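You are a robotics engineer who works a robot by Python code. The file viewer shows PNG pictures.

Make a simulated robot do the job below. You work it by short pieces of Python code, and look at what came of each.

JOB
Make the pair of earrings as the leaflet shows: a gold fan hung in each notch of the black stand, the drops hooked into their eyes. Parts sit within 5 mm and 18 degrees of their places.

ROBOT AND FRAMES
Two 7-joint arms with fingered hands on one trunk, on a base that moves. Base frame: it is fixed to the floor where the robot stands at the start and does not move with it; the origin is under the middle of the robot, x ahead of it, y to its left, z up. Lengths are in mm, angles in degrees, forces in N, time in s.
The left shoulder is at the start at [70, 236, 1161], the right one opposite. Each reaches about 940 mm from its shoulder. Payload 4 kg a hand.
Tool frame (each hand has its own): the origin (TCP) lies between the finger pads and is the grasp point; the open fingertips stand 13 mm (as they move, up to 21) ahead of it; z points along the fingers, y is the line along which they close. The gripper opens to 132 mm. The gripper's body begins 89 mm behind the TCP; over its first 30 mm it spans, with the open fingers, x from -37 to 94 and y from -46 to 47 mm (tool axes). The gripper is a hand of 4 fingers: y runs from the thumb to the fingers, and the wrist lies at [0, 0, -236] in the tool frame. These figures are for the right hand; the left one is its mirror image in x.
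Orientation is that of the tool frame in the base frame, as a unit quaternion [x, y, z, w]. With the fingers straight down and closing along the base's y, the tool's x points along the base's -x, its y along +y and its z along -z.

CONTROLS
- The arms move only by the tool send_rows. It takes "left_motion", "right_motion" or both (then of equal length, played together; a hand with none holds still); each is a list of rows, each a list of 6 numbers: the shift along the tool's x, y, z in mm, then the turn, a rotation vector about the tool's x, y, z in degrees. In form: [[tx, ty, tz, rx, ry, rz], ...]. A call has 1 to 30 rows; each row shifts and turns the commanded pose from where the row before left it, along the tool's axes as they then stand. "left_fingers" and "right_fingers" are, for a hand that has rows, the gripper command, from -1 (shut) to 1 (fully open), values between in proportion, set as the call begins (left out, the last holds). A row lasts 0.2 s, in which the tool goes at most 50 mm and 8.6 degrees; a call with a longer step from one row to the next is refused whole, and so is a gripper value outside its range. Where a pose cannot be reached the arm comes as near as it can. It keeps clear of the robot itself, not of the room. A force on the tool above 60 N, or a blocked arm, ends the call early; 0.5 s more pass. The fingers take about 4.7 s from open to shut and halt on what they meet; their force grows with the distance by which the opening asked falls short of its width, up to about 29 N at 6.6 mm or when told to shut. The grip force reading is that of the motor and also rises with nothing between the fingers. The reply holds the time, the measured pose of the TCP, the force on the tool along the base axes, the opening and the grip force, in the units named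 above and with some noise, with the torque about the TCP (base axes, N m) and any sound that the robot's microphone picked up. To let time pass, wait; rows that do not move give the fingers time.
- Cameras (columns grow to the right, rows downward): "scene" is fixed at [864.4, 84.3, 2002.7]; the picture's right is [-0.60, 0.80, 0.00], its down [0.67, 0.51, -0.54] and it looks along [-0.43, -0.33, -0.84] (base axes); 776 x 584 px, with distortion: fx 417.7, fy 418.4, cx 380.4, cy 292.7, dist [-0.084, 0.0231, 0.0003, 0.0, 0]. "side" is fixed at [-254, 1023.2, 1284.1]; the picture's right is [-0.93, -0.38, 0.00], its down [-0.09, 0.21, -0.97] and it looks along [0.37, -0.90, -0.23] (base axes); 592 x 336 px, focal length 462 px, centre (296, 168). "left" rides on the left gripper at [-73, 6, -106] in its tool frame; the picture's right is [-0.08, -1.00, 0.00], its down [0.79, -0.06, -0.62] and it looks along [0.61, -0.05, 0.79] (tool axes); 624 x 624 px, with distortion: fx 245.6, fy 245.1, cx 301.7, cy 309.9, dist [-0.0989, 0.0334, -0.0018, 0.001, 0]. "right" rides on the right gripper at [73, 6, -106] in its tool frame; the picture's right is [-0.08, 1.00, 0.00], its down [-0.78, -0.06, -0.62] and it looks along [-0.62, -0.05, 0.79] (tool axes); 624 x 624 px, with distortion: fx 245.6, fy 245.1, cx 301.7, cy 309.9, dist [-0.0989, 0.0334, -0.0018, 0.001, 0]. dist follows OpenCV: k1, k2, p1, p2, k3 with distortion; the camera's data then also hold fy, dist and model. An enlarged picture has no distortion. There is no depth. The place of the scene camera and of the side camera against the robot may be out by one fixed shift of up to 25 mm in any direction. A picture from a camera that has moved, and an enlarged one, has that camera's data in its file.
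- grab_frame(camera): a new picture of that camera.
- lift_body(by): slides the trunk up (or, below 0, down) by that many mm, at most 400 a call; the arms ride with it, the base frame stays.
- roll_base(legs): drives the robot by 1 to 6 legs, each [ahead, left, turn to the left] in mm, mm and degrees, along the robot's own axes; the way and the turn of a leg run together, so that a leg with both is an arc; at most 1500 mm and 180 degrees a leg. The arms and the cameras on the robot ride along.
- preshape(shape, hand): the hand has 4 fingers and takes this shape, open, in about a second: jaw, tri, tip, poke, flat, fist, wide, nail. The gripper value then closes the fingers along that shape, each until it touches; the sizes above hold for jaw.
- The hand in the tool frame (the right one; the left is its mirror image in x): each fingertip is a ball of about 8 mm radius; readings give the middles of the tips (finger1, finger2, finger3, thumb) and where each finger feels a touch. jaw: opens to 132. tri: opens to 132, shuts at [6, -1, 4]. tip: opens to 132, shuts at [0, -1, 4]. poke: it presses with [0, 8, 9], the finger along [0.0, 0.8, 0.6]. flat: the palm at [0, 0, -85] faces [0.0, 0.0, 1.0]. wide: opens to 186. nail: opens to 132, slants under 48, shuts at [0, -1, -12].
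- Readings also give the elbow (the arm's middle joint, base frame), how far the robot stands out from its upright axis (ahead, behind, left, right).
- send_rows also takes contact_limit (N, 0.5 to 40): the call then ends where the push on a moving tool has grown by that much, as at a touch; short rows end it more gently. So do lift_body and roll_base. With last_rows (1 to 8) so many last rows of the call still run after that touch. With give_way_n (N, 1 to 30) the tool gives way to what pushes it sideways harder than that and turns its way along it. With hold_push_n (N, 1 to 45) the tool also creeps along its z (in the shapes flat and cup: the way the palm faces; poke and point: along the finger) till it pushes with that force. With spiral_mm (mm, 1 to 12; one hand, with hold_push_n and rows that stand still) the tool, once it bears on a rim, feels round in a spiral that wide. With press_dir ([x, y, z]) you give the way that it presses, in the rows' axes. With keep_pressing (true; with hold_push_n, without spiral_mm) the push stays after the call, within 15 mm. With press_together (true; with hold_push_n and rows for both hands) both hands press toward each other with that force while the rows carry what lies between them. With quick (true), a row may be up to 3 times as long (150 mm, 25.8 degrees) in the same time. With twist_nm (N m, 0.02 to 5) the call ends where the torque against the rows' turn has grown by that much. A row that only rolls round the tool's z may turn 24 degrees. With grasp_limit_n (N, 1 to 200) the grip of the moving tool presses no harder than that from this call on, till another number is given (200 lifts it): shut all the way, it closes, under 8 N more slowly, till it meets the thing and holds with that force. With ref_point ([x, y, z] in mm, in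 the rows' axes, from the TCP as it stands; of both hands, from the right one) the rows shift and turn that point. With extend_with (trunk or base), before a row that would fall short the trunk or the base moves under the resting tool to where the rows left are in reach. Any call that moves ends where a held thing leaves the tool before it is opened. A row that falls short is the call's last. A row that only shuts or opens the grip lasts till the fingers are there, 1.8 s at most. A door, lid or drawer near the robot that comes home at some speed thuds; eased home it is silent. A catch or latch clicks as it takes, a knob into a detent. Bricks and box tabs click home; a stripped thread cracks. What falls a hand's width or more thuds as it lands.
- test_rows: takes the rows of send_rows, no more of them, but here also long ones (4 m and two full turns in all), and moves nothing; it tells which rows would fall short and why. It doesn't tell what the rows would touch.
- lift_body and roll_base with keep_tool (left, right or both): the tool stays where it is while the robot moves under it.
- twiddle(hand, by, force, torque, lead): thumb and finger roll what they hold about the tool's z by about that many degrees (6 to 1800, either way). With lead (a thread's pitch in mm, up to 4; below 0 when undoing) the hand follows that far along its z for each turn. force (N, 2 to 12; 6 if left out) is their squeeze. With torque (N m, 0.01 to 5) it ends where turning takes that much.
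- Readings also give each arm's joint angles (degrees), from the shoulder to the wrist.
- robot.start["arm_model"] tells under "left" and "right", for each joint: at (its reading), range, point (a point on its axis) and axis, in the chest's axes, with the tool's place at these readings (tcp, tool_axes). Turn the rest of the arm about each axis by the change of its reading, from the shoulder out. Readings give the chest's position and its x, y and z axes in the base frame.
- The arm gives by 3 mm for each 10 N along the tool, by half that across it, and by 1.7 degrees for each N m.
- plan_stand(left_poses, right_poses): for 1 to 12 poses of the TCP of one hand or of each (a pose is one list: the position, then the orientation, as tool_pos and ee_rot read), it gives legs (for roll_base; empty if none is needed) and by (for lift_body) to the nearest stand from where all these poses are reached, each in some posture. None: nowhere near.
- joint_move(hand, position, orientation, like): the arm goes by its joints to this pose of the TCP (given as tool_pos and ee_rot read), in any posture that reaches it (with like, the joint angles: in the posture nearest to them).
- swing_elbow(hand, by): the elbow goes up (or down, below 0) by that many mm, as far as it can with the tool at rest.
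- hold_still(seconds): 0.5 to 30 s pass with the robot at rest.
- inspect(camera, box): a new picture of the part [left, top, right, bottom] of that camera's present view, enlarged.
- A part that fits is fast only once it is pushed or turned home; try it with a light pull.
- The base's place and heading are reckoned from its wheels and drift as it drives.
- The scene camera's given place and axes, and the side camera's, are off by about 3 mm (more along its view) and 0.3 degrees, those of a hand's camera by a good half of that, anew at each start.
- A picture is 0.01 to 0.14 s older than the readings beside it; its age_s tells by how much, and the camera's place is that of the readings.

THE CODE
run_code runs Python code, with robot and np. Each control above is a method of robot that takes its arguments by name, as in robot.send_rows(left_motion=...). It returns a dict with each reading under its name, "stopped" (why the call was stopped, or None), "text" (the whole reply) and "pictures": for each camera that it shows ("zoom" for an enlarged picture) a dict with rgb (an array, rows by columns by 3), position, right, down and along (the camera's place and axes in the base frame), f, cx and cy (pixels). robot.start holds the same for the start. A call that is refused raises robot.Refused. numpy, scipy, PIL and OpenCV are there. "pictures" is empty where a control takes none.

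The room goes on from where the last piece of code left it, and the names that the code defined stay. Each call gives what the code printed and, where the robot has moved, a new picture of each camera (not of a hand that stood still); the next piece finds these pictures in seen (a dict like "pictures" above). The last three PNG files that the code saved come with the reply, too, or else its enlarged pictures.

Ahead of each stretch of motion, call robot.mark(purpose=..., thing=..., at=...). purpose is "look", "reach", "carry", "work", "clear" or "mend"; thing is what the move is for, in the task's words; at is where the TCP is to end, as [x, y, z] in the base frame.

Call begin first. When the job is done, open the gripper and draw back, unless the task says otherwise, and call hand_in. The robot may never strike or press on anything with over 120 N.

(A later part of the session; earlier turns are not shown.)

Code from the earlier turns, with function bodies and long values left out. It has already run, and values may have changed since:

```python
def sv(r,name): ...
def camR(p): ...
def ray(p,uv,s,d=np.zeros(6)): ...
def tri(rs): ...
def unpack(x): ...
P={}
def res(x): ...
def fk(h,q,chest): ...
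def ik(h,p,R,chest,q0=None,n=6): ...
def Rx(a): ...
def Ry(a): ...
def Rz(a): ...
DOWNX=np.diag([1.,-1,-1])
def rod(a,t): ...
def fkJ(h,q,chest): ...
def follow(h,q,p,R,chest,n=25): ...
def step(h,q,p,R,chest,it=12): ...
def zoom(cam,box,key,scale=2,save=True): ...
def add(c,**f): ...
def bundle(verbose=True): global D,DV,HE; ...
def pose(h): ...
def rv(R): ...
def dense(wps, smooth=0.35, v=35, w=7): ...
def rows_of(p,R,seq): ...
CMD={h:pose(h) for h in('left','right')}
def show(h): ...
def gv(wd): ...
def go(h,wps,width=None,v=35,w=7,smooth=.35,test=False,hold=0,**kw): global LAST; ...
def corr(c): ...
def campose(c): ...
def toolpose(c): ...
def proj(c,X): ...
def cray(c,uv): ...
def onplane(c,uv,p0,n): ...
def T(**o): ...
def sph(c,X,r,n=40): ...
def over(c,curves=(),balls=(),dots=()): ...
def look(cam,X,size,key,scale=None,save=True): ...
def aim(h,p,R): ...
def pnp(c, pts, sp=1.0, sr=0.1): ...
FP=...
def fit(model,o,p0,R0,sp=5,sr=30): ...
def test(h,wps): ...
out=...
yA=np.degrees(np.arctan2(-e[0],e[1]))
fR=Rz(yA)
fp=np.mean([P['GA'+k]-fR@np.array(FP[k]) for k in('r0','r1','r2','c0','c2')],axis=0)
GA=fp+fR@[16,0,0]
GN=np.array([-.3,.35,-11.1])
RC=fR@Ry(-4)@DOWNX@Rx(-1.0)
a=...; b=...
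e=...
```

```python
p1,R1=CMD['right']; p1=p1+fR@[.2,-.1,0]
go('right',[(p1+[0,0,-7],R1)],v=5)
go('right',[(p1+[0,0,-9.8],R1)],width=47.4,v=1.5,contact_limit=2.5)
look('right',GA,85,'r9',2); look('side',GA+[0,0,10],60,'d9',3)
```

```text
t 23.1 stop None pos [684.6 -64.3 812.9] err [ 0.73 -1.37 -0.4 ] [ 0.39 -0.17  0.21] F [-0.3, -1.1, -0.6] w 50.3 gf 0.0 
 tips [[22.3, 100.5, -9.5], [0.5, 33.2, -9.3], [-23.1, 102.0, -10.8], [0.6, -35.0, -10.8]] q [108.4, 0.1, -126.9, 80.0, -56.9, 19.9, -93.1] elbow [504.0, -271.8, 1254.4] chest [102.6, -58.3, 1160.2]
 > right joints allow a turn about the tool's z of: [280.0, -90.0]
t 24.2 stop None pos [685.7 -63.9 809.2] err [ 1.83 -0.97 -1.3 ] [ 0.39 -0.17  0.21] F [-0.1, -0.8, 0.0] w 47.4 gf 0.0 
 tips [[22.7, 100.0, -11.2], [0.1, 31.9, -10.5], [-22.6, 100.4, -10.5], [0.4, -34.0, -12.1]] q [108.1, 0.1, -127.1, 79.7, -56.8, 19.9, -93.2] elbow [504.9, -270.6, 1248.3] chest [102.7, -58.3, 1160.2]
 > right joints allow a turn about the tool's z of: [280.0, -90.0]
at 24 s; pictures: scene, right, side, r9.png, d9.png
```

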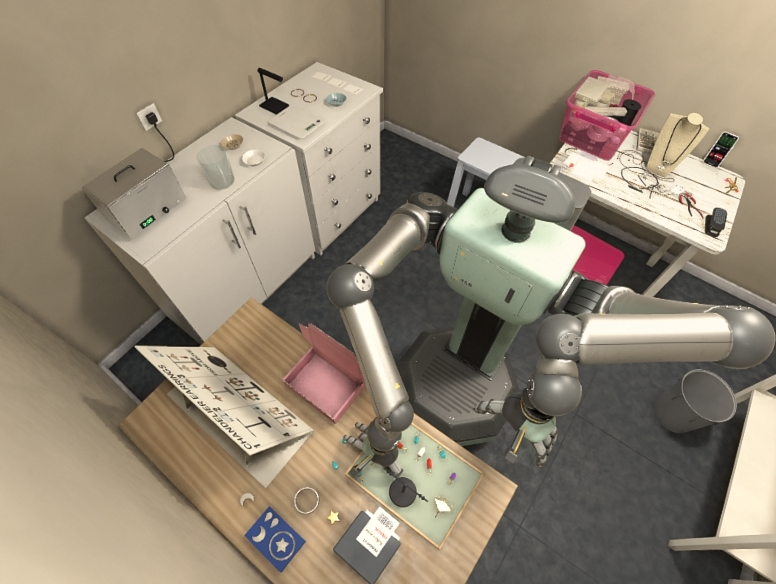

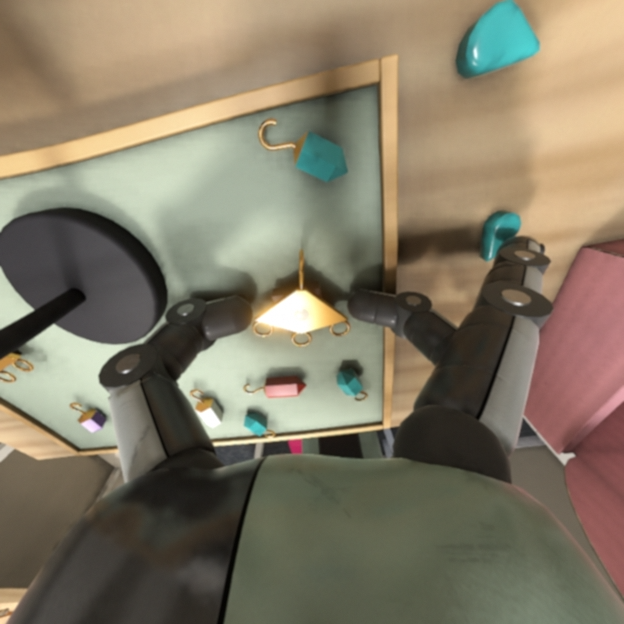

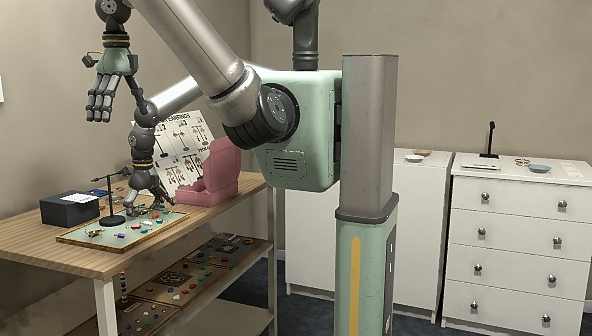

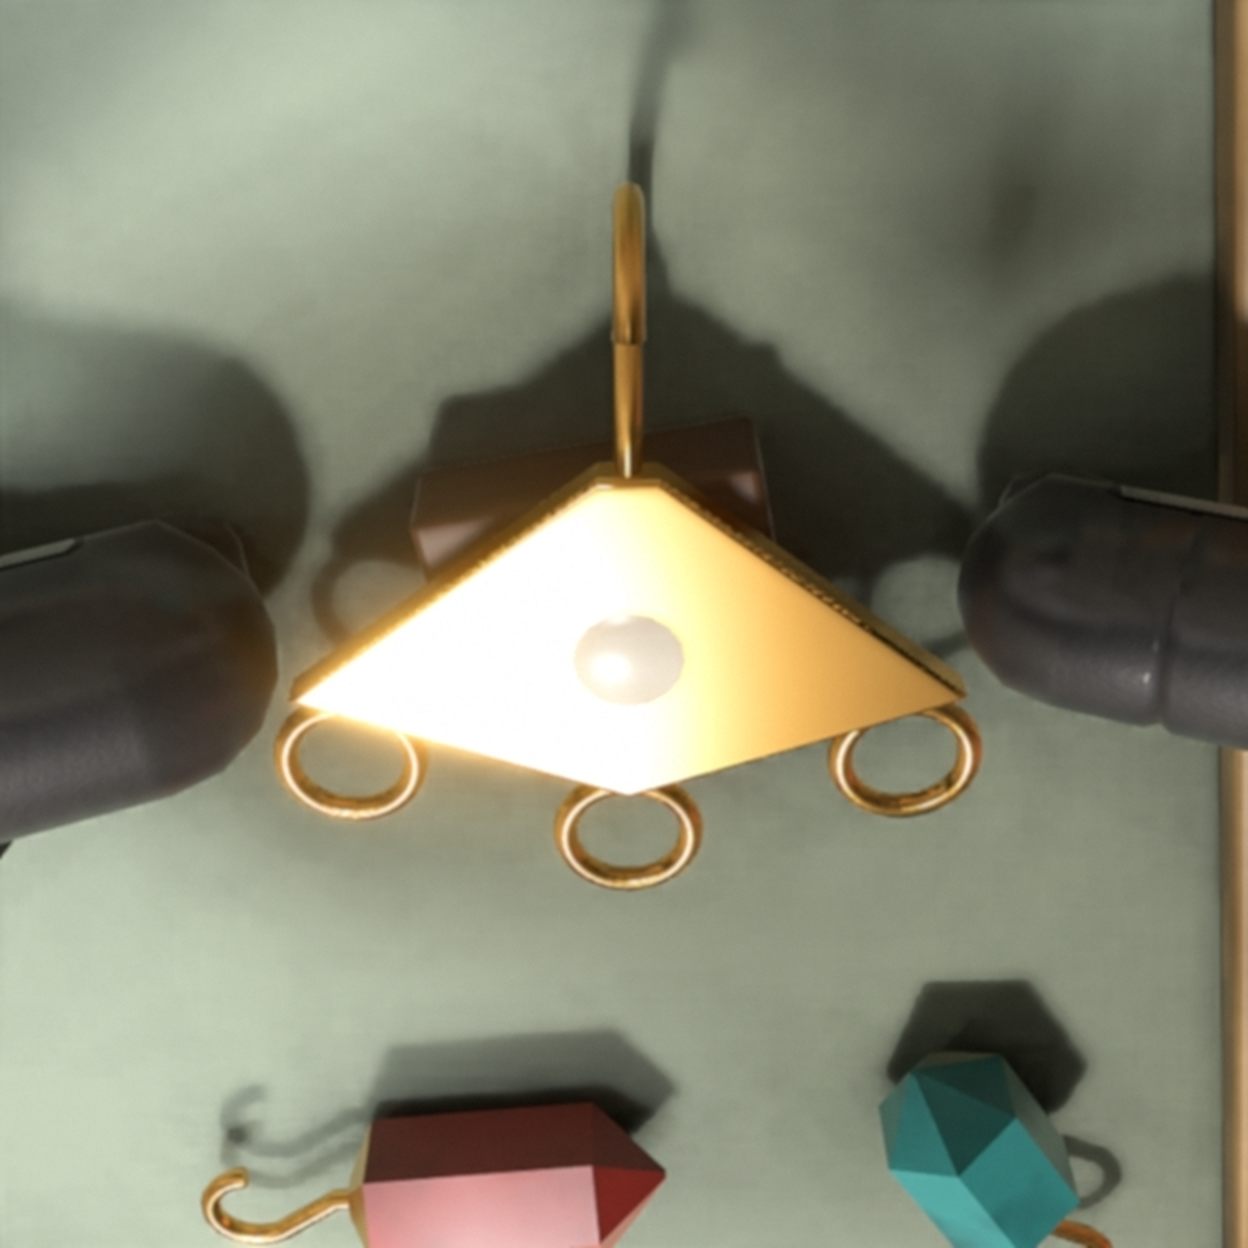

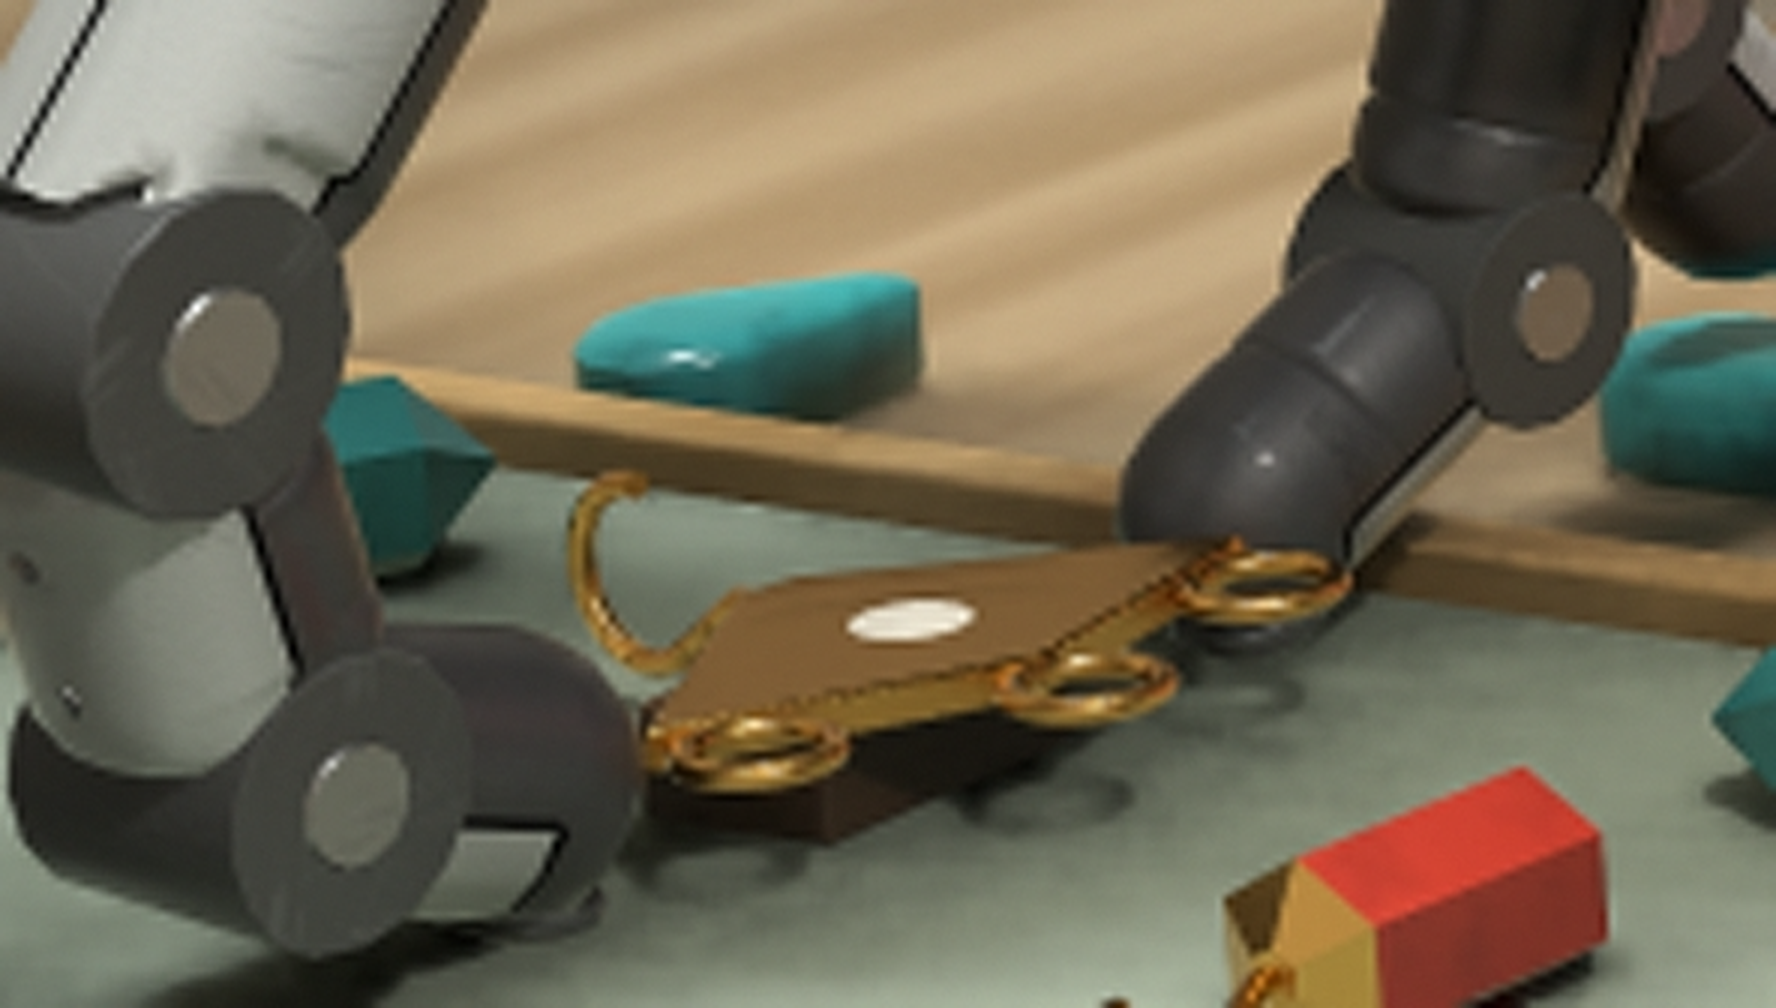

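```python
a,b=pnp('r9',dict(R1tip=(666,1173),R1end=(240,1182),T1tip=(962,1056)) if False else dict(R1tip=(666,1173),R1end=(240,1182),R1root=(350,1199)))
fp,fR=fit(FP,{'r9':dict(r0=(904,759),r1=(629,835),r2=(351,762),dot=(628,659),c0=(963,695),c2=(293,702),t0=(657,488),t2=(597,489),end=(628,342)),'d9':dict(r0=(1263,590),r1=(1087,692),r2=(757,758),dot=(911,626))},fp,fR); print(fp,rv(fR))
for n,u,v in (('finger',(1076,595),(1238,518)),('thumb',(138,667),(505,770))):
    X,e=T(r9=u,d9=v); print(n,b.T@(X-a),e,fR.T@(X-fp))
print(fR.T@(a+b@GN-fp), fp+fR@[16,0,0])
print([onplane('r9',uv,[0,0,818.4],[0,0,1]) for uv in [(413,527),(765,466)]],[onplane('r9',uv,[0,0,z],[0,0,1]) for uv in [(420,476),(750,417)] for z in (810,811)],onplane('d9',(830,843),[0,0,810.5],[0,0,1]))
```

```text
pnp [-0.63 -0.64 -1.6  -0.08 -0.01 -0.03] res mm 0.5651321926276662
tool [683.62 -64.5  809.24] off [-0.25 -1.57 -1.26] [ 0.33 -0.25  0.17]
fit res mm [-0.1 -0.2 -0.3 -0.4 -0.3 -0.3 -0.2  0.1 -0.4  0.2 -0.1 -0.1 -0.5 -0.2  0.3 -0.3 -0.1 -0.1  0.5 -0.1  0.5  0.   0.5 -0.2  0.3 -0.6]
[664.42 -61.57 819.91] [ -0.04  -1.29 -10.61]
finger [  0.07  31.1  -10.23] [0.61 0.61] [ 21.23 -30.24  -0.42]
thumb [ -0.27 -32.72 -12.42] [0.32 0.32] [15.66 33.37  0.8 ]
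[18.35  0.39 -0.03] [680.14 -64.51 820.27]
[array([692.01, -52.2 , 818.4 ]), array([692.2 , -76.17, 818.4 ])] [array([691.35, -51.75, 810.  ]), array([691.87, -51.97, 811.  ]), array([691.61, -75.64, 810.  ]), array([692.13, -75.64, 811.  ])] [679.08 -53.14 810.5 ]
at 24 s; pictures: none, as the robot has not moved
```

```python
yA=rv(fR)[2]; fR=Rz(yA); fp[2]=820.0
for k in FP: P['GA'+k]=fp+fR@np.array(FP[k])
dl=-44.5; dv=np.array([np.cos(np.radians(dl)),np.sin(np.radians(dl)),0])
GN=np.array([-.2,.2,-11.2]); GA=fp+fR@(np.array([-6.5,13.5,0])+dv*(9.4+14.65+0.8))
RC=fR@Rz(dl+90)@DOWNX@Rx(-1.7)
p1,R1=CMD['right']; print(GA,RC.T@(P['endA']-(GA+[0,0,14]-RC@GN)))
Rf=fR.T@RC
test('right',[(GA+[0,0,5],RC),(GA+[-20,-15,40],RC),([690,-8,915],Rz(5)@Ry(-50)@Rf),([705,-8,915],Rz(5)@Ry(-78)@Rf)])
test('right',[(GA+[0,0,5],RC),(GA+[-20,-15,40],RC),([690,-8,915],Rz(15)@Ry(-50)@Rf),([705,-8,915],Rz(15)@Ry(-75)@Rf)])
test('right',[(GA+[0,0,5],RC),(GA+[-20,-15,40],RC),([690,-8,915],Rz(-5)@Ry(-50)@Rf),([705,-8,915],Rz(-5)@Ry(-78)@Rf)])
```

```text
[674.73 -67.48 820.  ] [  56.94   -7.73 -128.39]
right hand would fall short: row 4 (row 4: joint 2, 5 at its end (1 is at the shoulder); short by 3.0 mm and 6.0 degrees; another posture of the arm reaches the last pose; with extend_with the robot looks for a place from which the rows are in reach)
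right fingertips at the last pose, as now bent (base frame): [[714.0, -63.0, 1003.0], [699.0, -32.0, 939.0], [709.0, -97.0, 972.0], [686.0, 13.0, 895.0]] 

every row is in reach
right fingertips at the last pose, as now bent (base frame): [[727.0, -59.0, 1003.0], [704.0, -32.0, 939.0], [727.0, -93.0, 972.0], [682.0, 9.0, 895.0]] 

right hand would fall short: row 4 (row 4: the arm would meet the robot's body; short by 9.0 mm and 17.0 degrees; another posture of the arm reaches the last pose; with extend_with the robot looks for a place from which the rows are in reach)
right fingertips at the last pose, as now bent (base frame): [[705.0, -64.0, 1003.0], [695.0, -30.0, 939.0], [694.0, -96.0, 972.0], [690.0, 15.0, 895.0]]
at 24 s; pictures: scene, side
```

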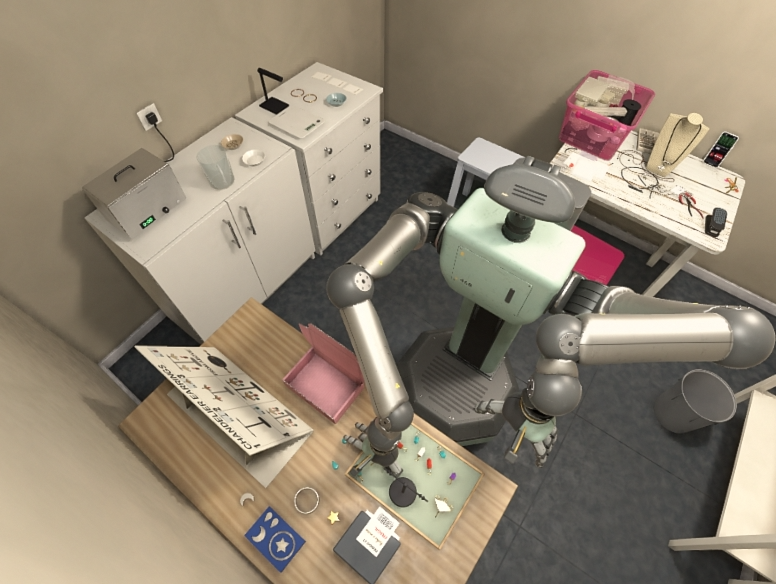

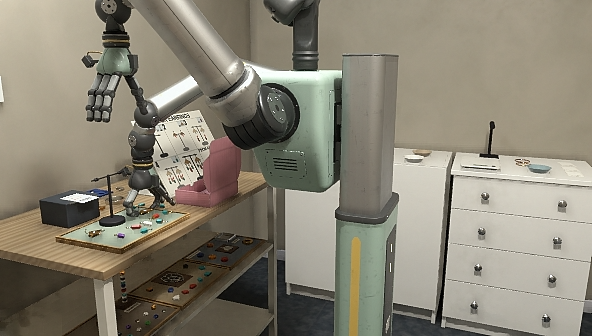

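```python
a8,b8=toolpose('r8')
for uv,z in (((433,397),-118),((205,603),-118),((237,610),-110),((75,755),-120),((105,595),-138)): print(b8.T@(onplane('s5',uv,a8+b8[:,2]*z,b8[:,2])-a8))
RH=RC@Ry(4)@Rx(1.7); print(RH[:,2],RH.T@(P['endA']-(GA+[0,0,14]-RH@GN)))
up=p1+fR@[1.5,1.5,0]
go('right',[(up+[0,0,3],R1),(up+[-1,0,16],R1),aim('right',GA+[0,0,15]-RH@GN,RH)],v=8,w=7,smooth=.3)
look('right',GA,85,'r9',2); look('side',GA+[0,0,10],60,'d9',3); look('scene',[700,-50,940],90,'s6',1.5)
```

```text
[  37.26   -2.15 -118.  ]
[  72.07    0.8  -118.  ]
[  68.44   -0.95 -110.  ]
[  94.45   -0.58 -120.  ]
[  83.29    5.87 -138.  ]
[ 0.06  0.04 -1.  ] [  64.98  -11.08 -123.83]
t 26.6 stop None pos [674.7 -66.  824.7] err [-0.97 -0.81 -0.4 ] [ 0.13 -0.16  0.11] F [-0.5, -0.4, 0.0] w 47.7 gf 0.1 
 tips [[23.8, 102.3, -11.7], [0.1, 31.9, -10.5], [-23.6, 103.4, -12.8], [-0.8, -34.1, -11.4]] q [111.4, 3.3, -128.1, 85.2, -52.1, 21.1, -131.4] elbow [501.2, -290.5, 1269.4] chest [104.5, -58.6, 1161.5]
 > right joints allow a turn about the tool's z of: [320.0, -50.0]
at 27 s; pictures: scene, right, side, r9.png, d9.png, s6.png
```

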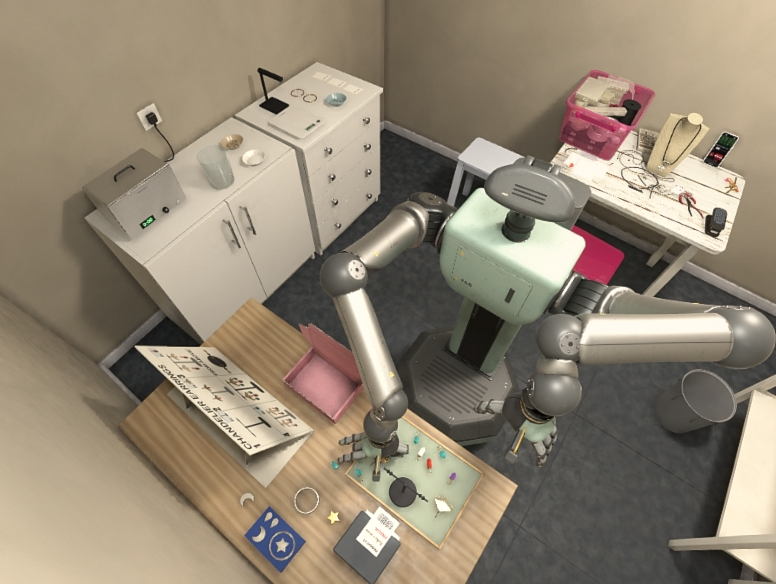

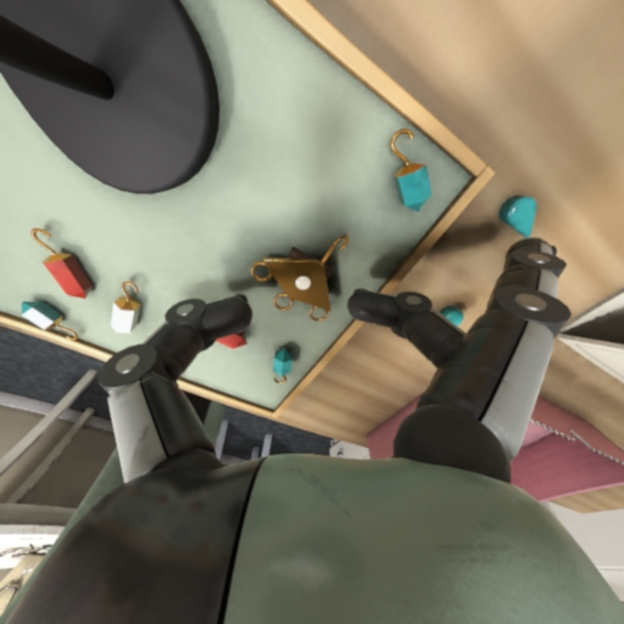

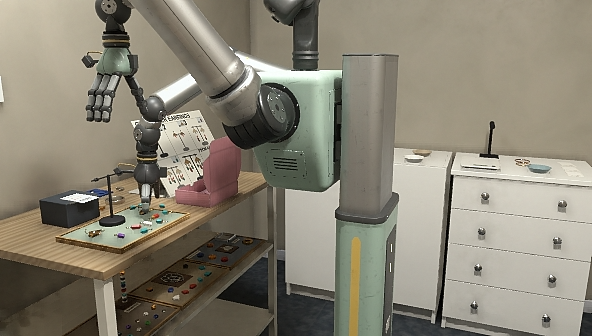

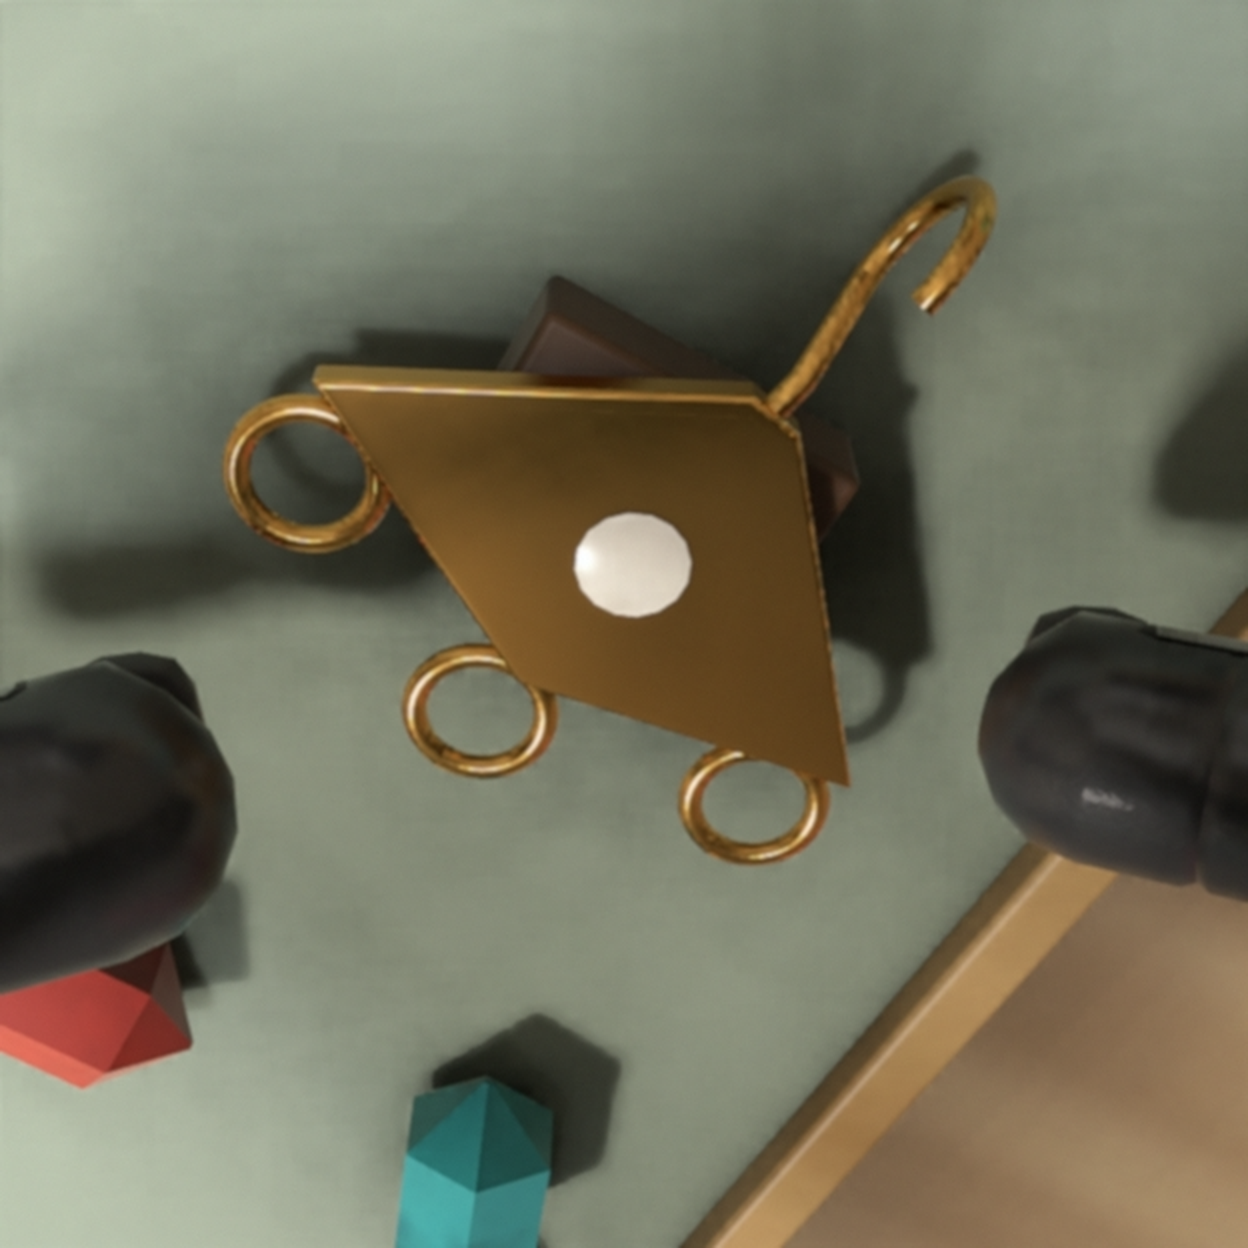

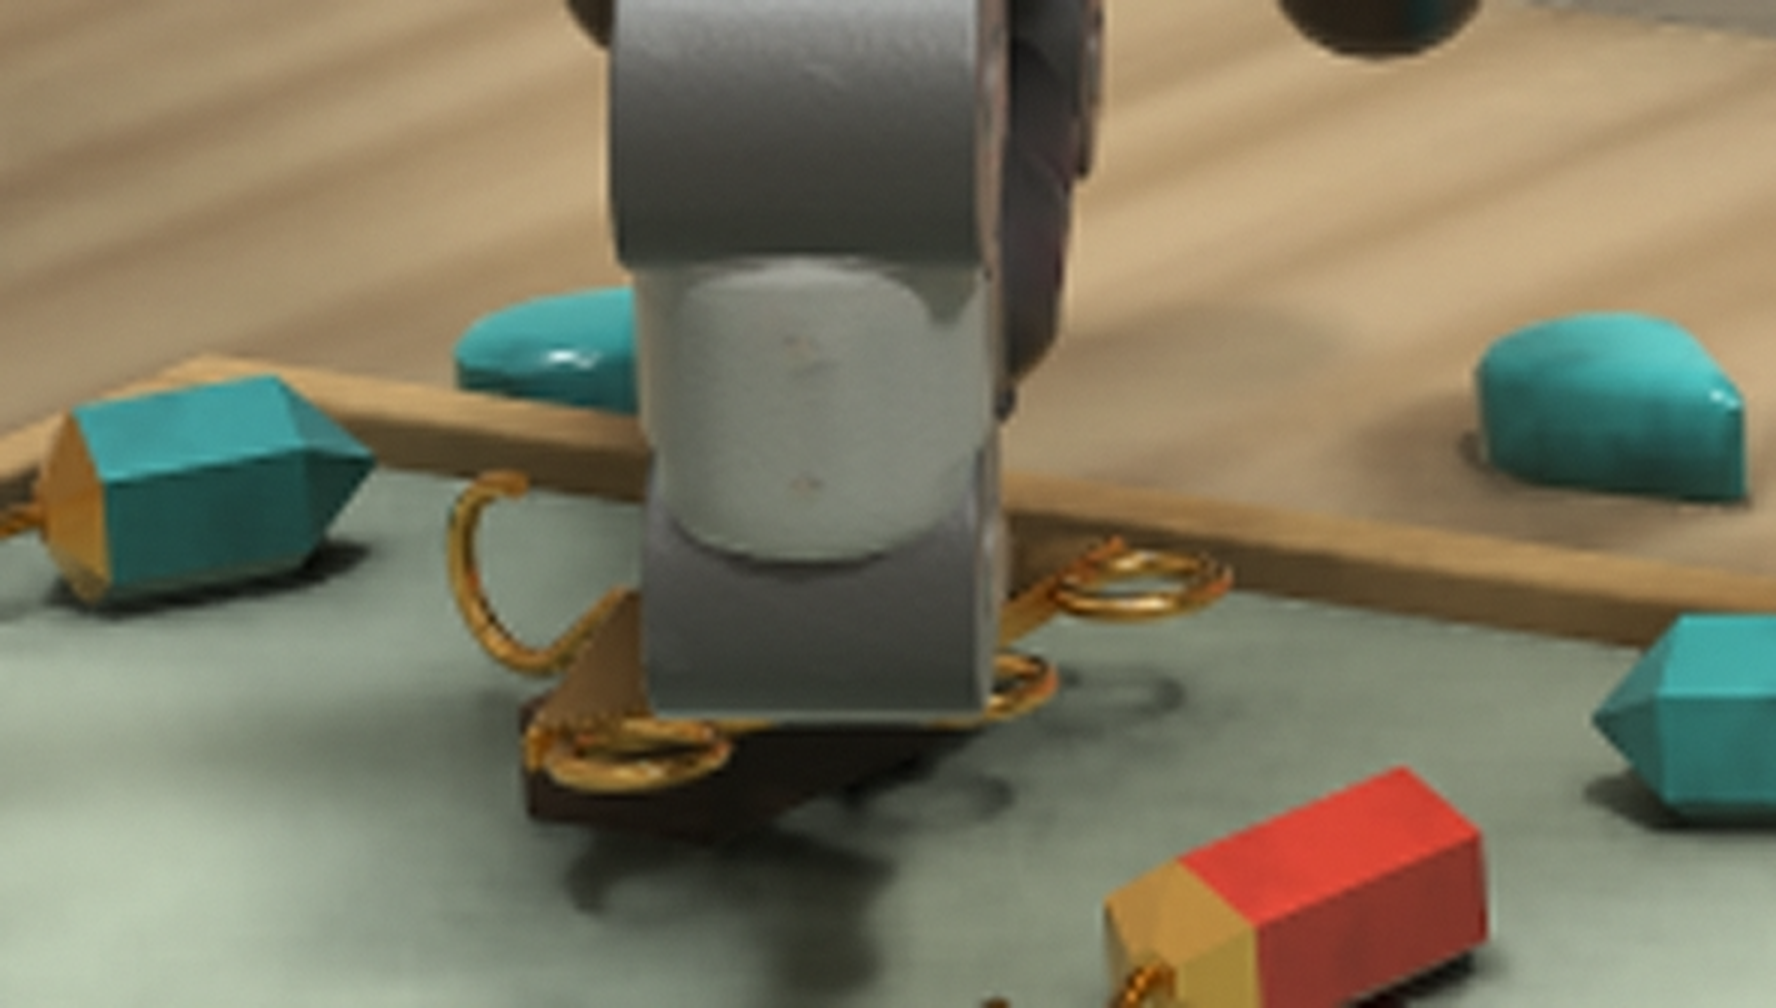

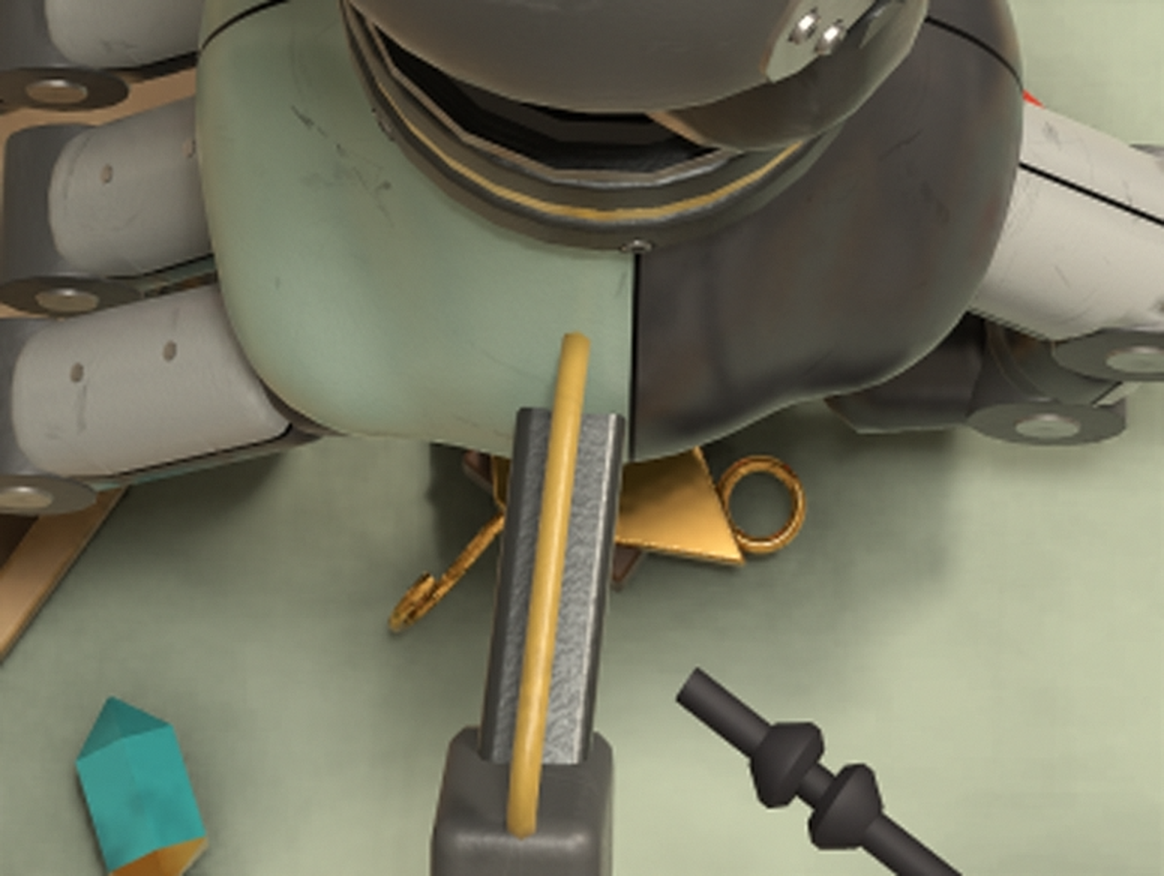

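```python
a,b=pnp('r9',dict(GAr0=(754,802),GAr1=(480,710),GAr2=(309,472),GAdot=(633,564),GAc0=(850,786),GAc2=(318,386),GAend=(920,304),T1tip=(487,1082)))
go('right',[aim('right',GA+[0,0,9]-RH@GN,RH),aim('right',GA+[0,0,3]-RC@GN,RC)],width=39,v=6,w=4)
go('right',[aim('right',GA+[0,0,-1.0]-RC@GN,RC)],v=1.2,contact_limit=2.0)
look('right',GA,85,'r9',2); look('side',GA+[0,0,10],60,'d9',2)
```

```text
pnp [ 0.32  0.1  -1.04  0.02 -0.03 -0.02] res mm 0.40438186112337127
tool [673.9  -66.68 824.26] off [-1.77 -1.49 -0.84] [ 0.14 -0.14  0.06]
t 27.8 stop None pos [676.3 -66.6 812.9] err [-0.44 -0.61  0.26] [ 0.51 -0.09  0.09] F [-0.2, 0.3, -0.3] w 39.2 gf 0.1 
 tips [[23.8, 102.3, -11.7], [-0.3, 26.7, -11.4], [-23.6, 103.4, -12.8], [0.5, -29.9, -12.2]] q [109.8, -0.7, -130.0, 79.8, -54.1, 24.9, -133.1] elbow [504.6, -263.8, 1257.7] chest [104.5, -58.4, 1161.5]
 > right joints allow a turn about the tool's z of: [320.0, -50.0]
t 29.4 stop stopped in row 5 (right hand): the force on the tool changed by as much as was asked; the commanded pose now lies on the row's line, as far along as the tool got pos [677.4 -67.6 809.9] err [0. 0. 0.] [0. 0. 0.] F [-0.1, 0.9, 0.7] w 38.7 gf 0.0 
 tips [[23.8, 102.3, -11.7], [-0.3, 26.7, -11.4], [-23.6, 103.4, -12.8], [0.4, -28.6, -12.4]] q [109.4, -0.8, -130.1, 79.7, -53.9, 24.6, -133.1] elbow [504.3, -265.9, 1258.4] chest [104.4, -58.5, 1161.5]
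 > right_touch: [-, -, -, [0.0, -29.0, -3.4]]
 > right joints allow a turn about the tool's z of: [320.0, -50.0]
 > stopped in row 5 (right hand): the force on the tool changed by as much as was asked; the commanded pose now lies on the row's line, as far along as the tool got
at 29 s; pictures: scene, right, side, r9.png, d9.png
```

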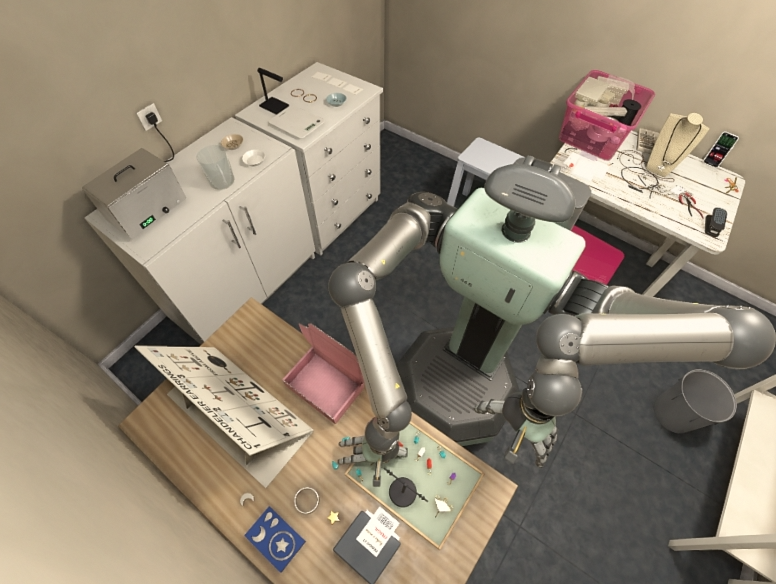

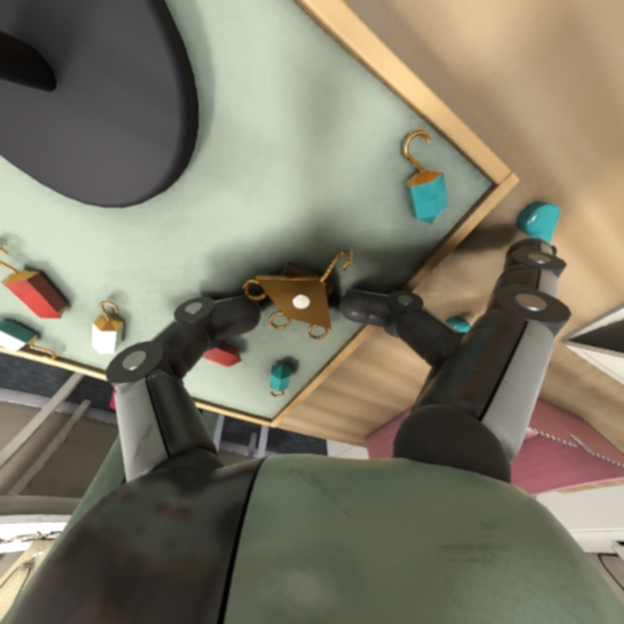

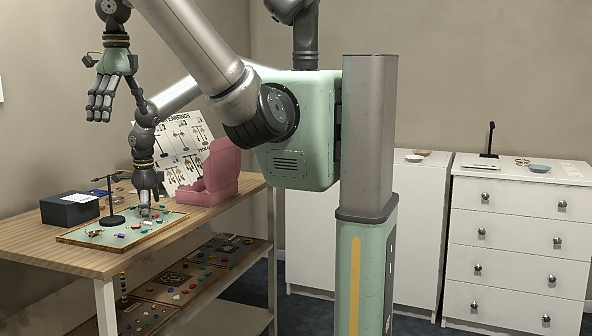

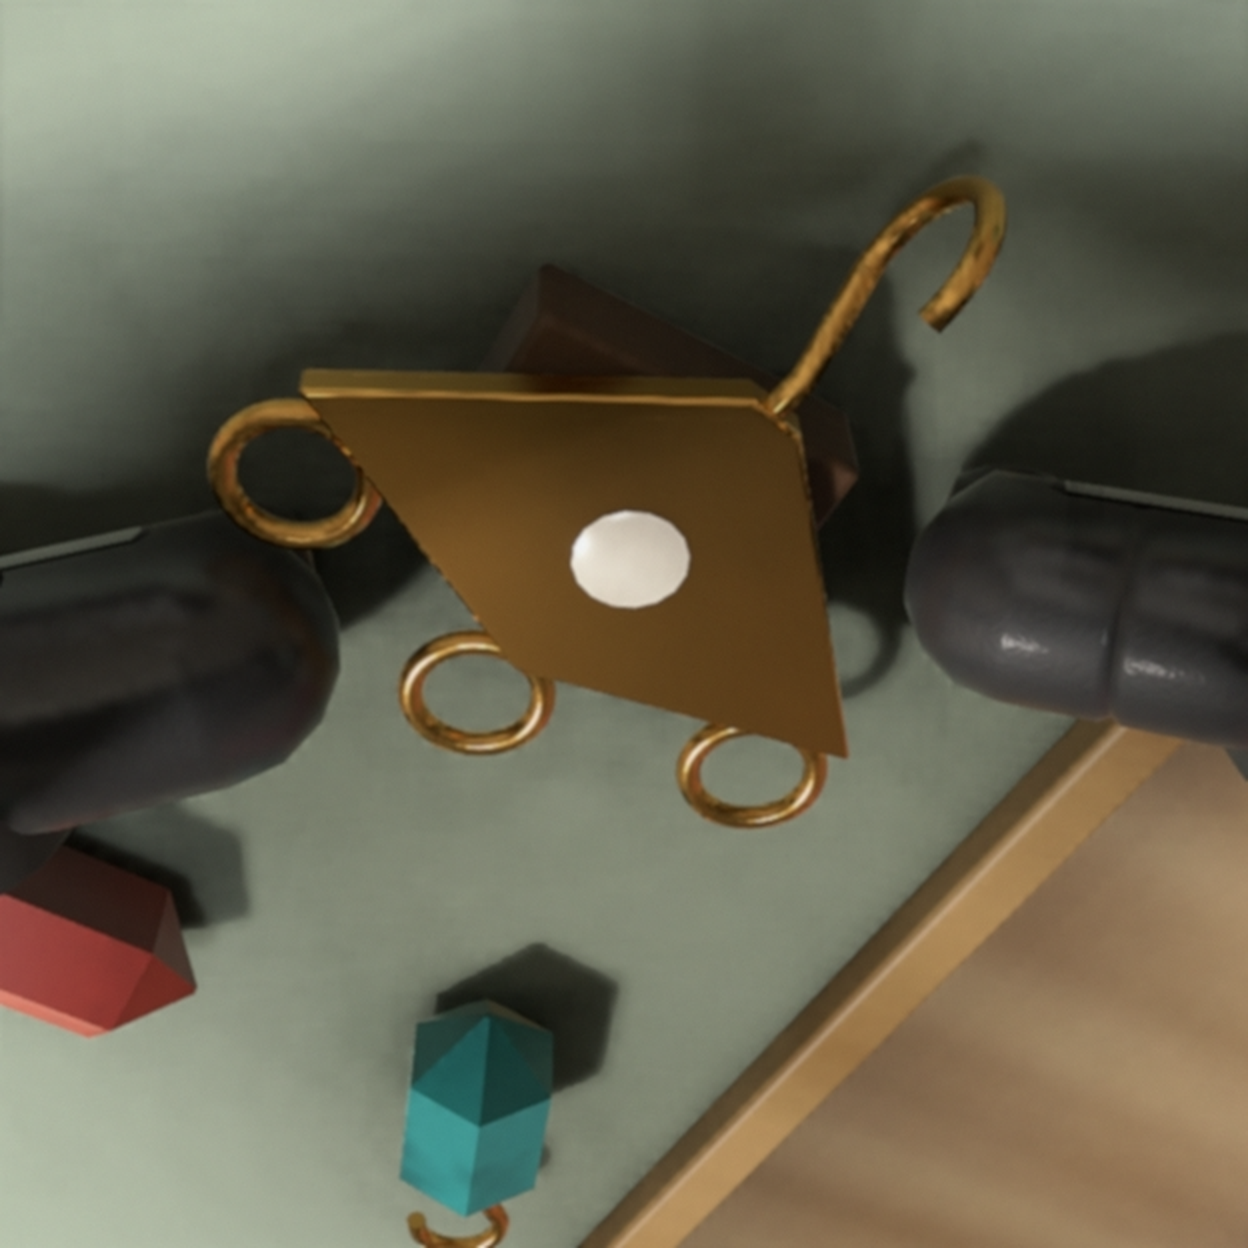

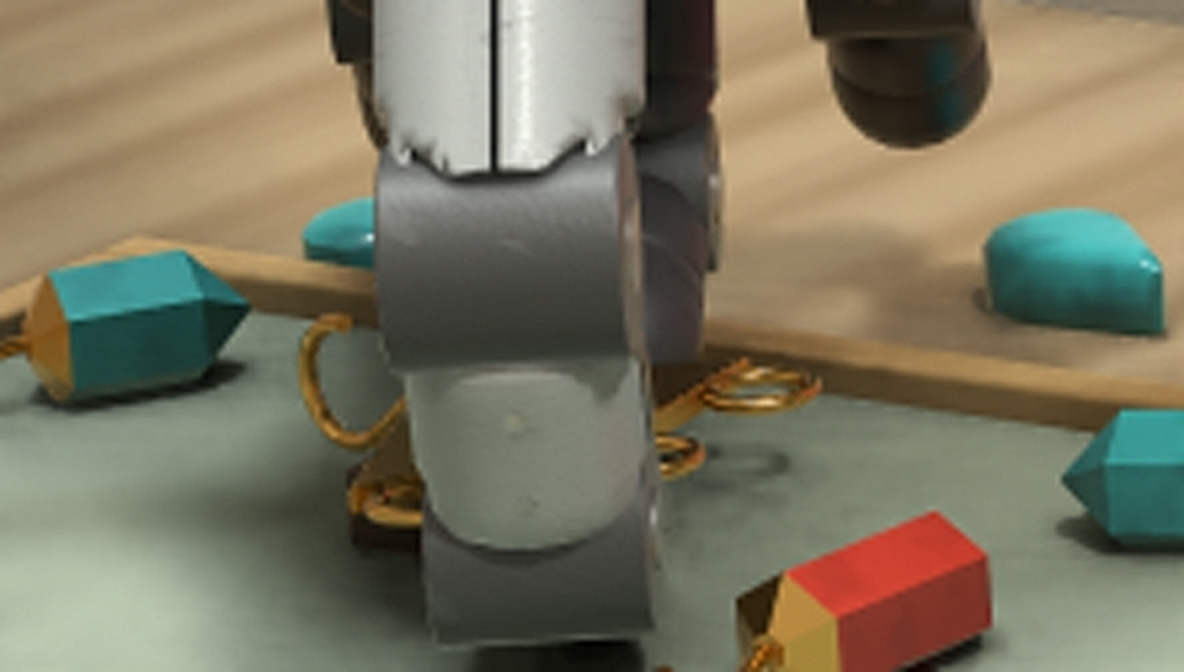

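```python
a,b=pnp('r9',dict(GAr0=(752,773),GAr1=(476,692),GAr2=(297,473),GAdot=(630,559),GAc0=(848,757),GAc2=(304,394),GAend=(929,323),T1tip=(487,1018)),sp=1.5)
for n,uv in (('finger',(1027,593)),('thumb',(200,650))):
    X=onplane('r9',uv,a-.3*b[:,0],b[:,0]); print(n,b.T@(X-a),fR.T@(X-fp))
print(proj('d9',[a+b@[x,-49,-7.5] for x in (-10.3,10.3)]))
```

```text
pnp [-0.51 -0.85 -1.75  0.03 -0.02  0.02] res mm 0.3819109731093282
tool [675.24 -67.33 808.51] off [-2.16  0.27 -1.39] [0.03 0.   0.05]
finger [ -0.3   27.97 -10.73] [ 31.25 -23.31  -0.11]
thumb [ -0.3  -29.14 -11.47] [-9.53 16.67 -0.72]
[[672.89 637.02]
 [441.85 651.86]]
at 29 s; pictures: none, as the robot has not moved
```

```python
go('right',[],width=26,hold=2,grasp_limit_n=2.5)
look('right',GA,85,'r10',2); look('side',GA+[0,0,10],60,'d9',2)
```

```text
t 30.9 stop None pos [677.4 -67.8 809.6] err [ 0.  -0.2 -0.3] [0. 0. 0.] F [-0.8, -0.3, 0.4] w 26.1 gf 2.4 
 tips [[22.4, 94.0, -4.8], [0.1, 19.2, -10.9], [-22.5, 95.3, -6.2], [0.1, -25.5, -13.4]] q [109.4, -0.8, -130.1, 79.8, -53.9, 24.6, -133.0] elbow [504.3, -265.9, 1258.4] chest [104.5, -58.6, 1161.5]
 > left_mean force: [-0.12, -0.07, 0.11]
 > right_mean force: [-0.21, 0.22, 0.45]
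 > right_touch: [-, [-0.6, 13.2, -11.2], -, [-1.1, -18.4, -11.8]]
 > right joints allow a turn about the tool's z of: [320.0, -50.0]
at 31 s; pictures: scene, right, side, r10.png, d9.png
```

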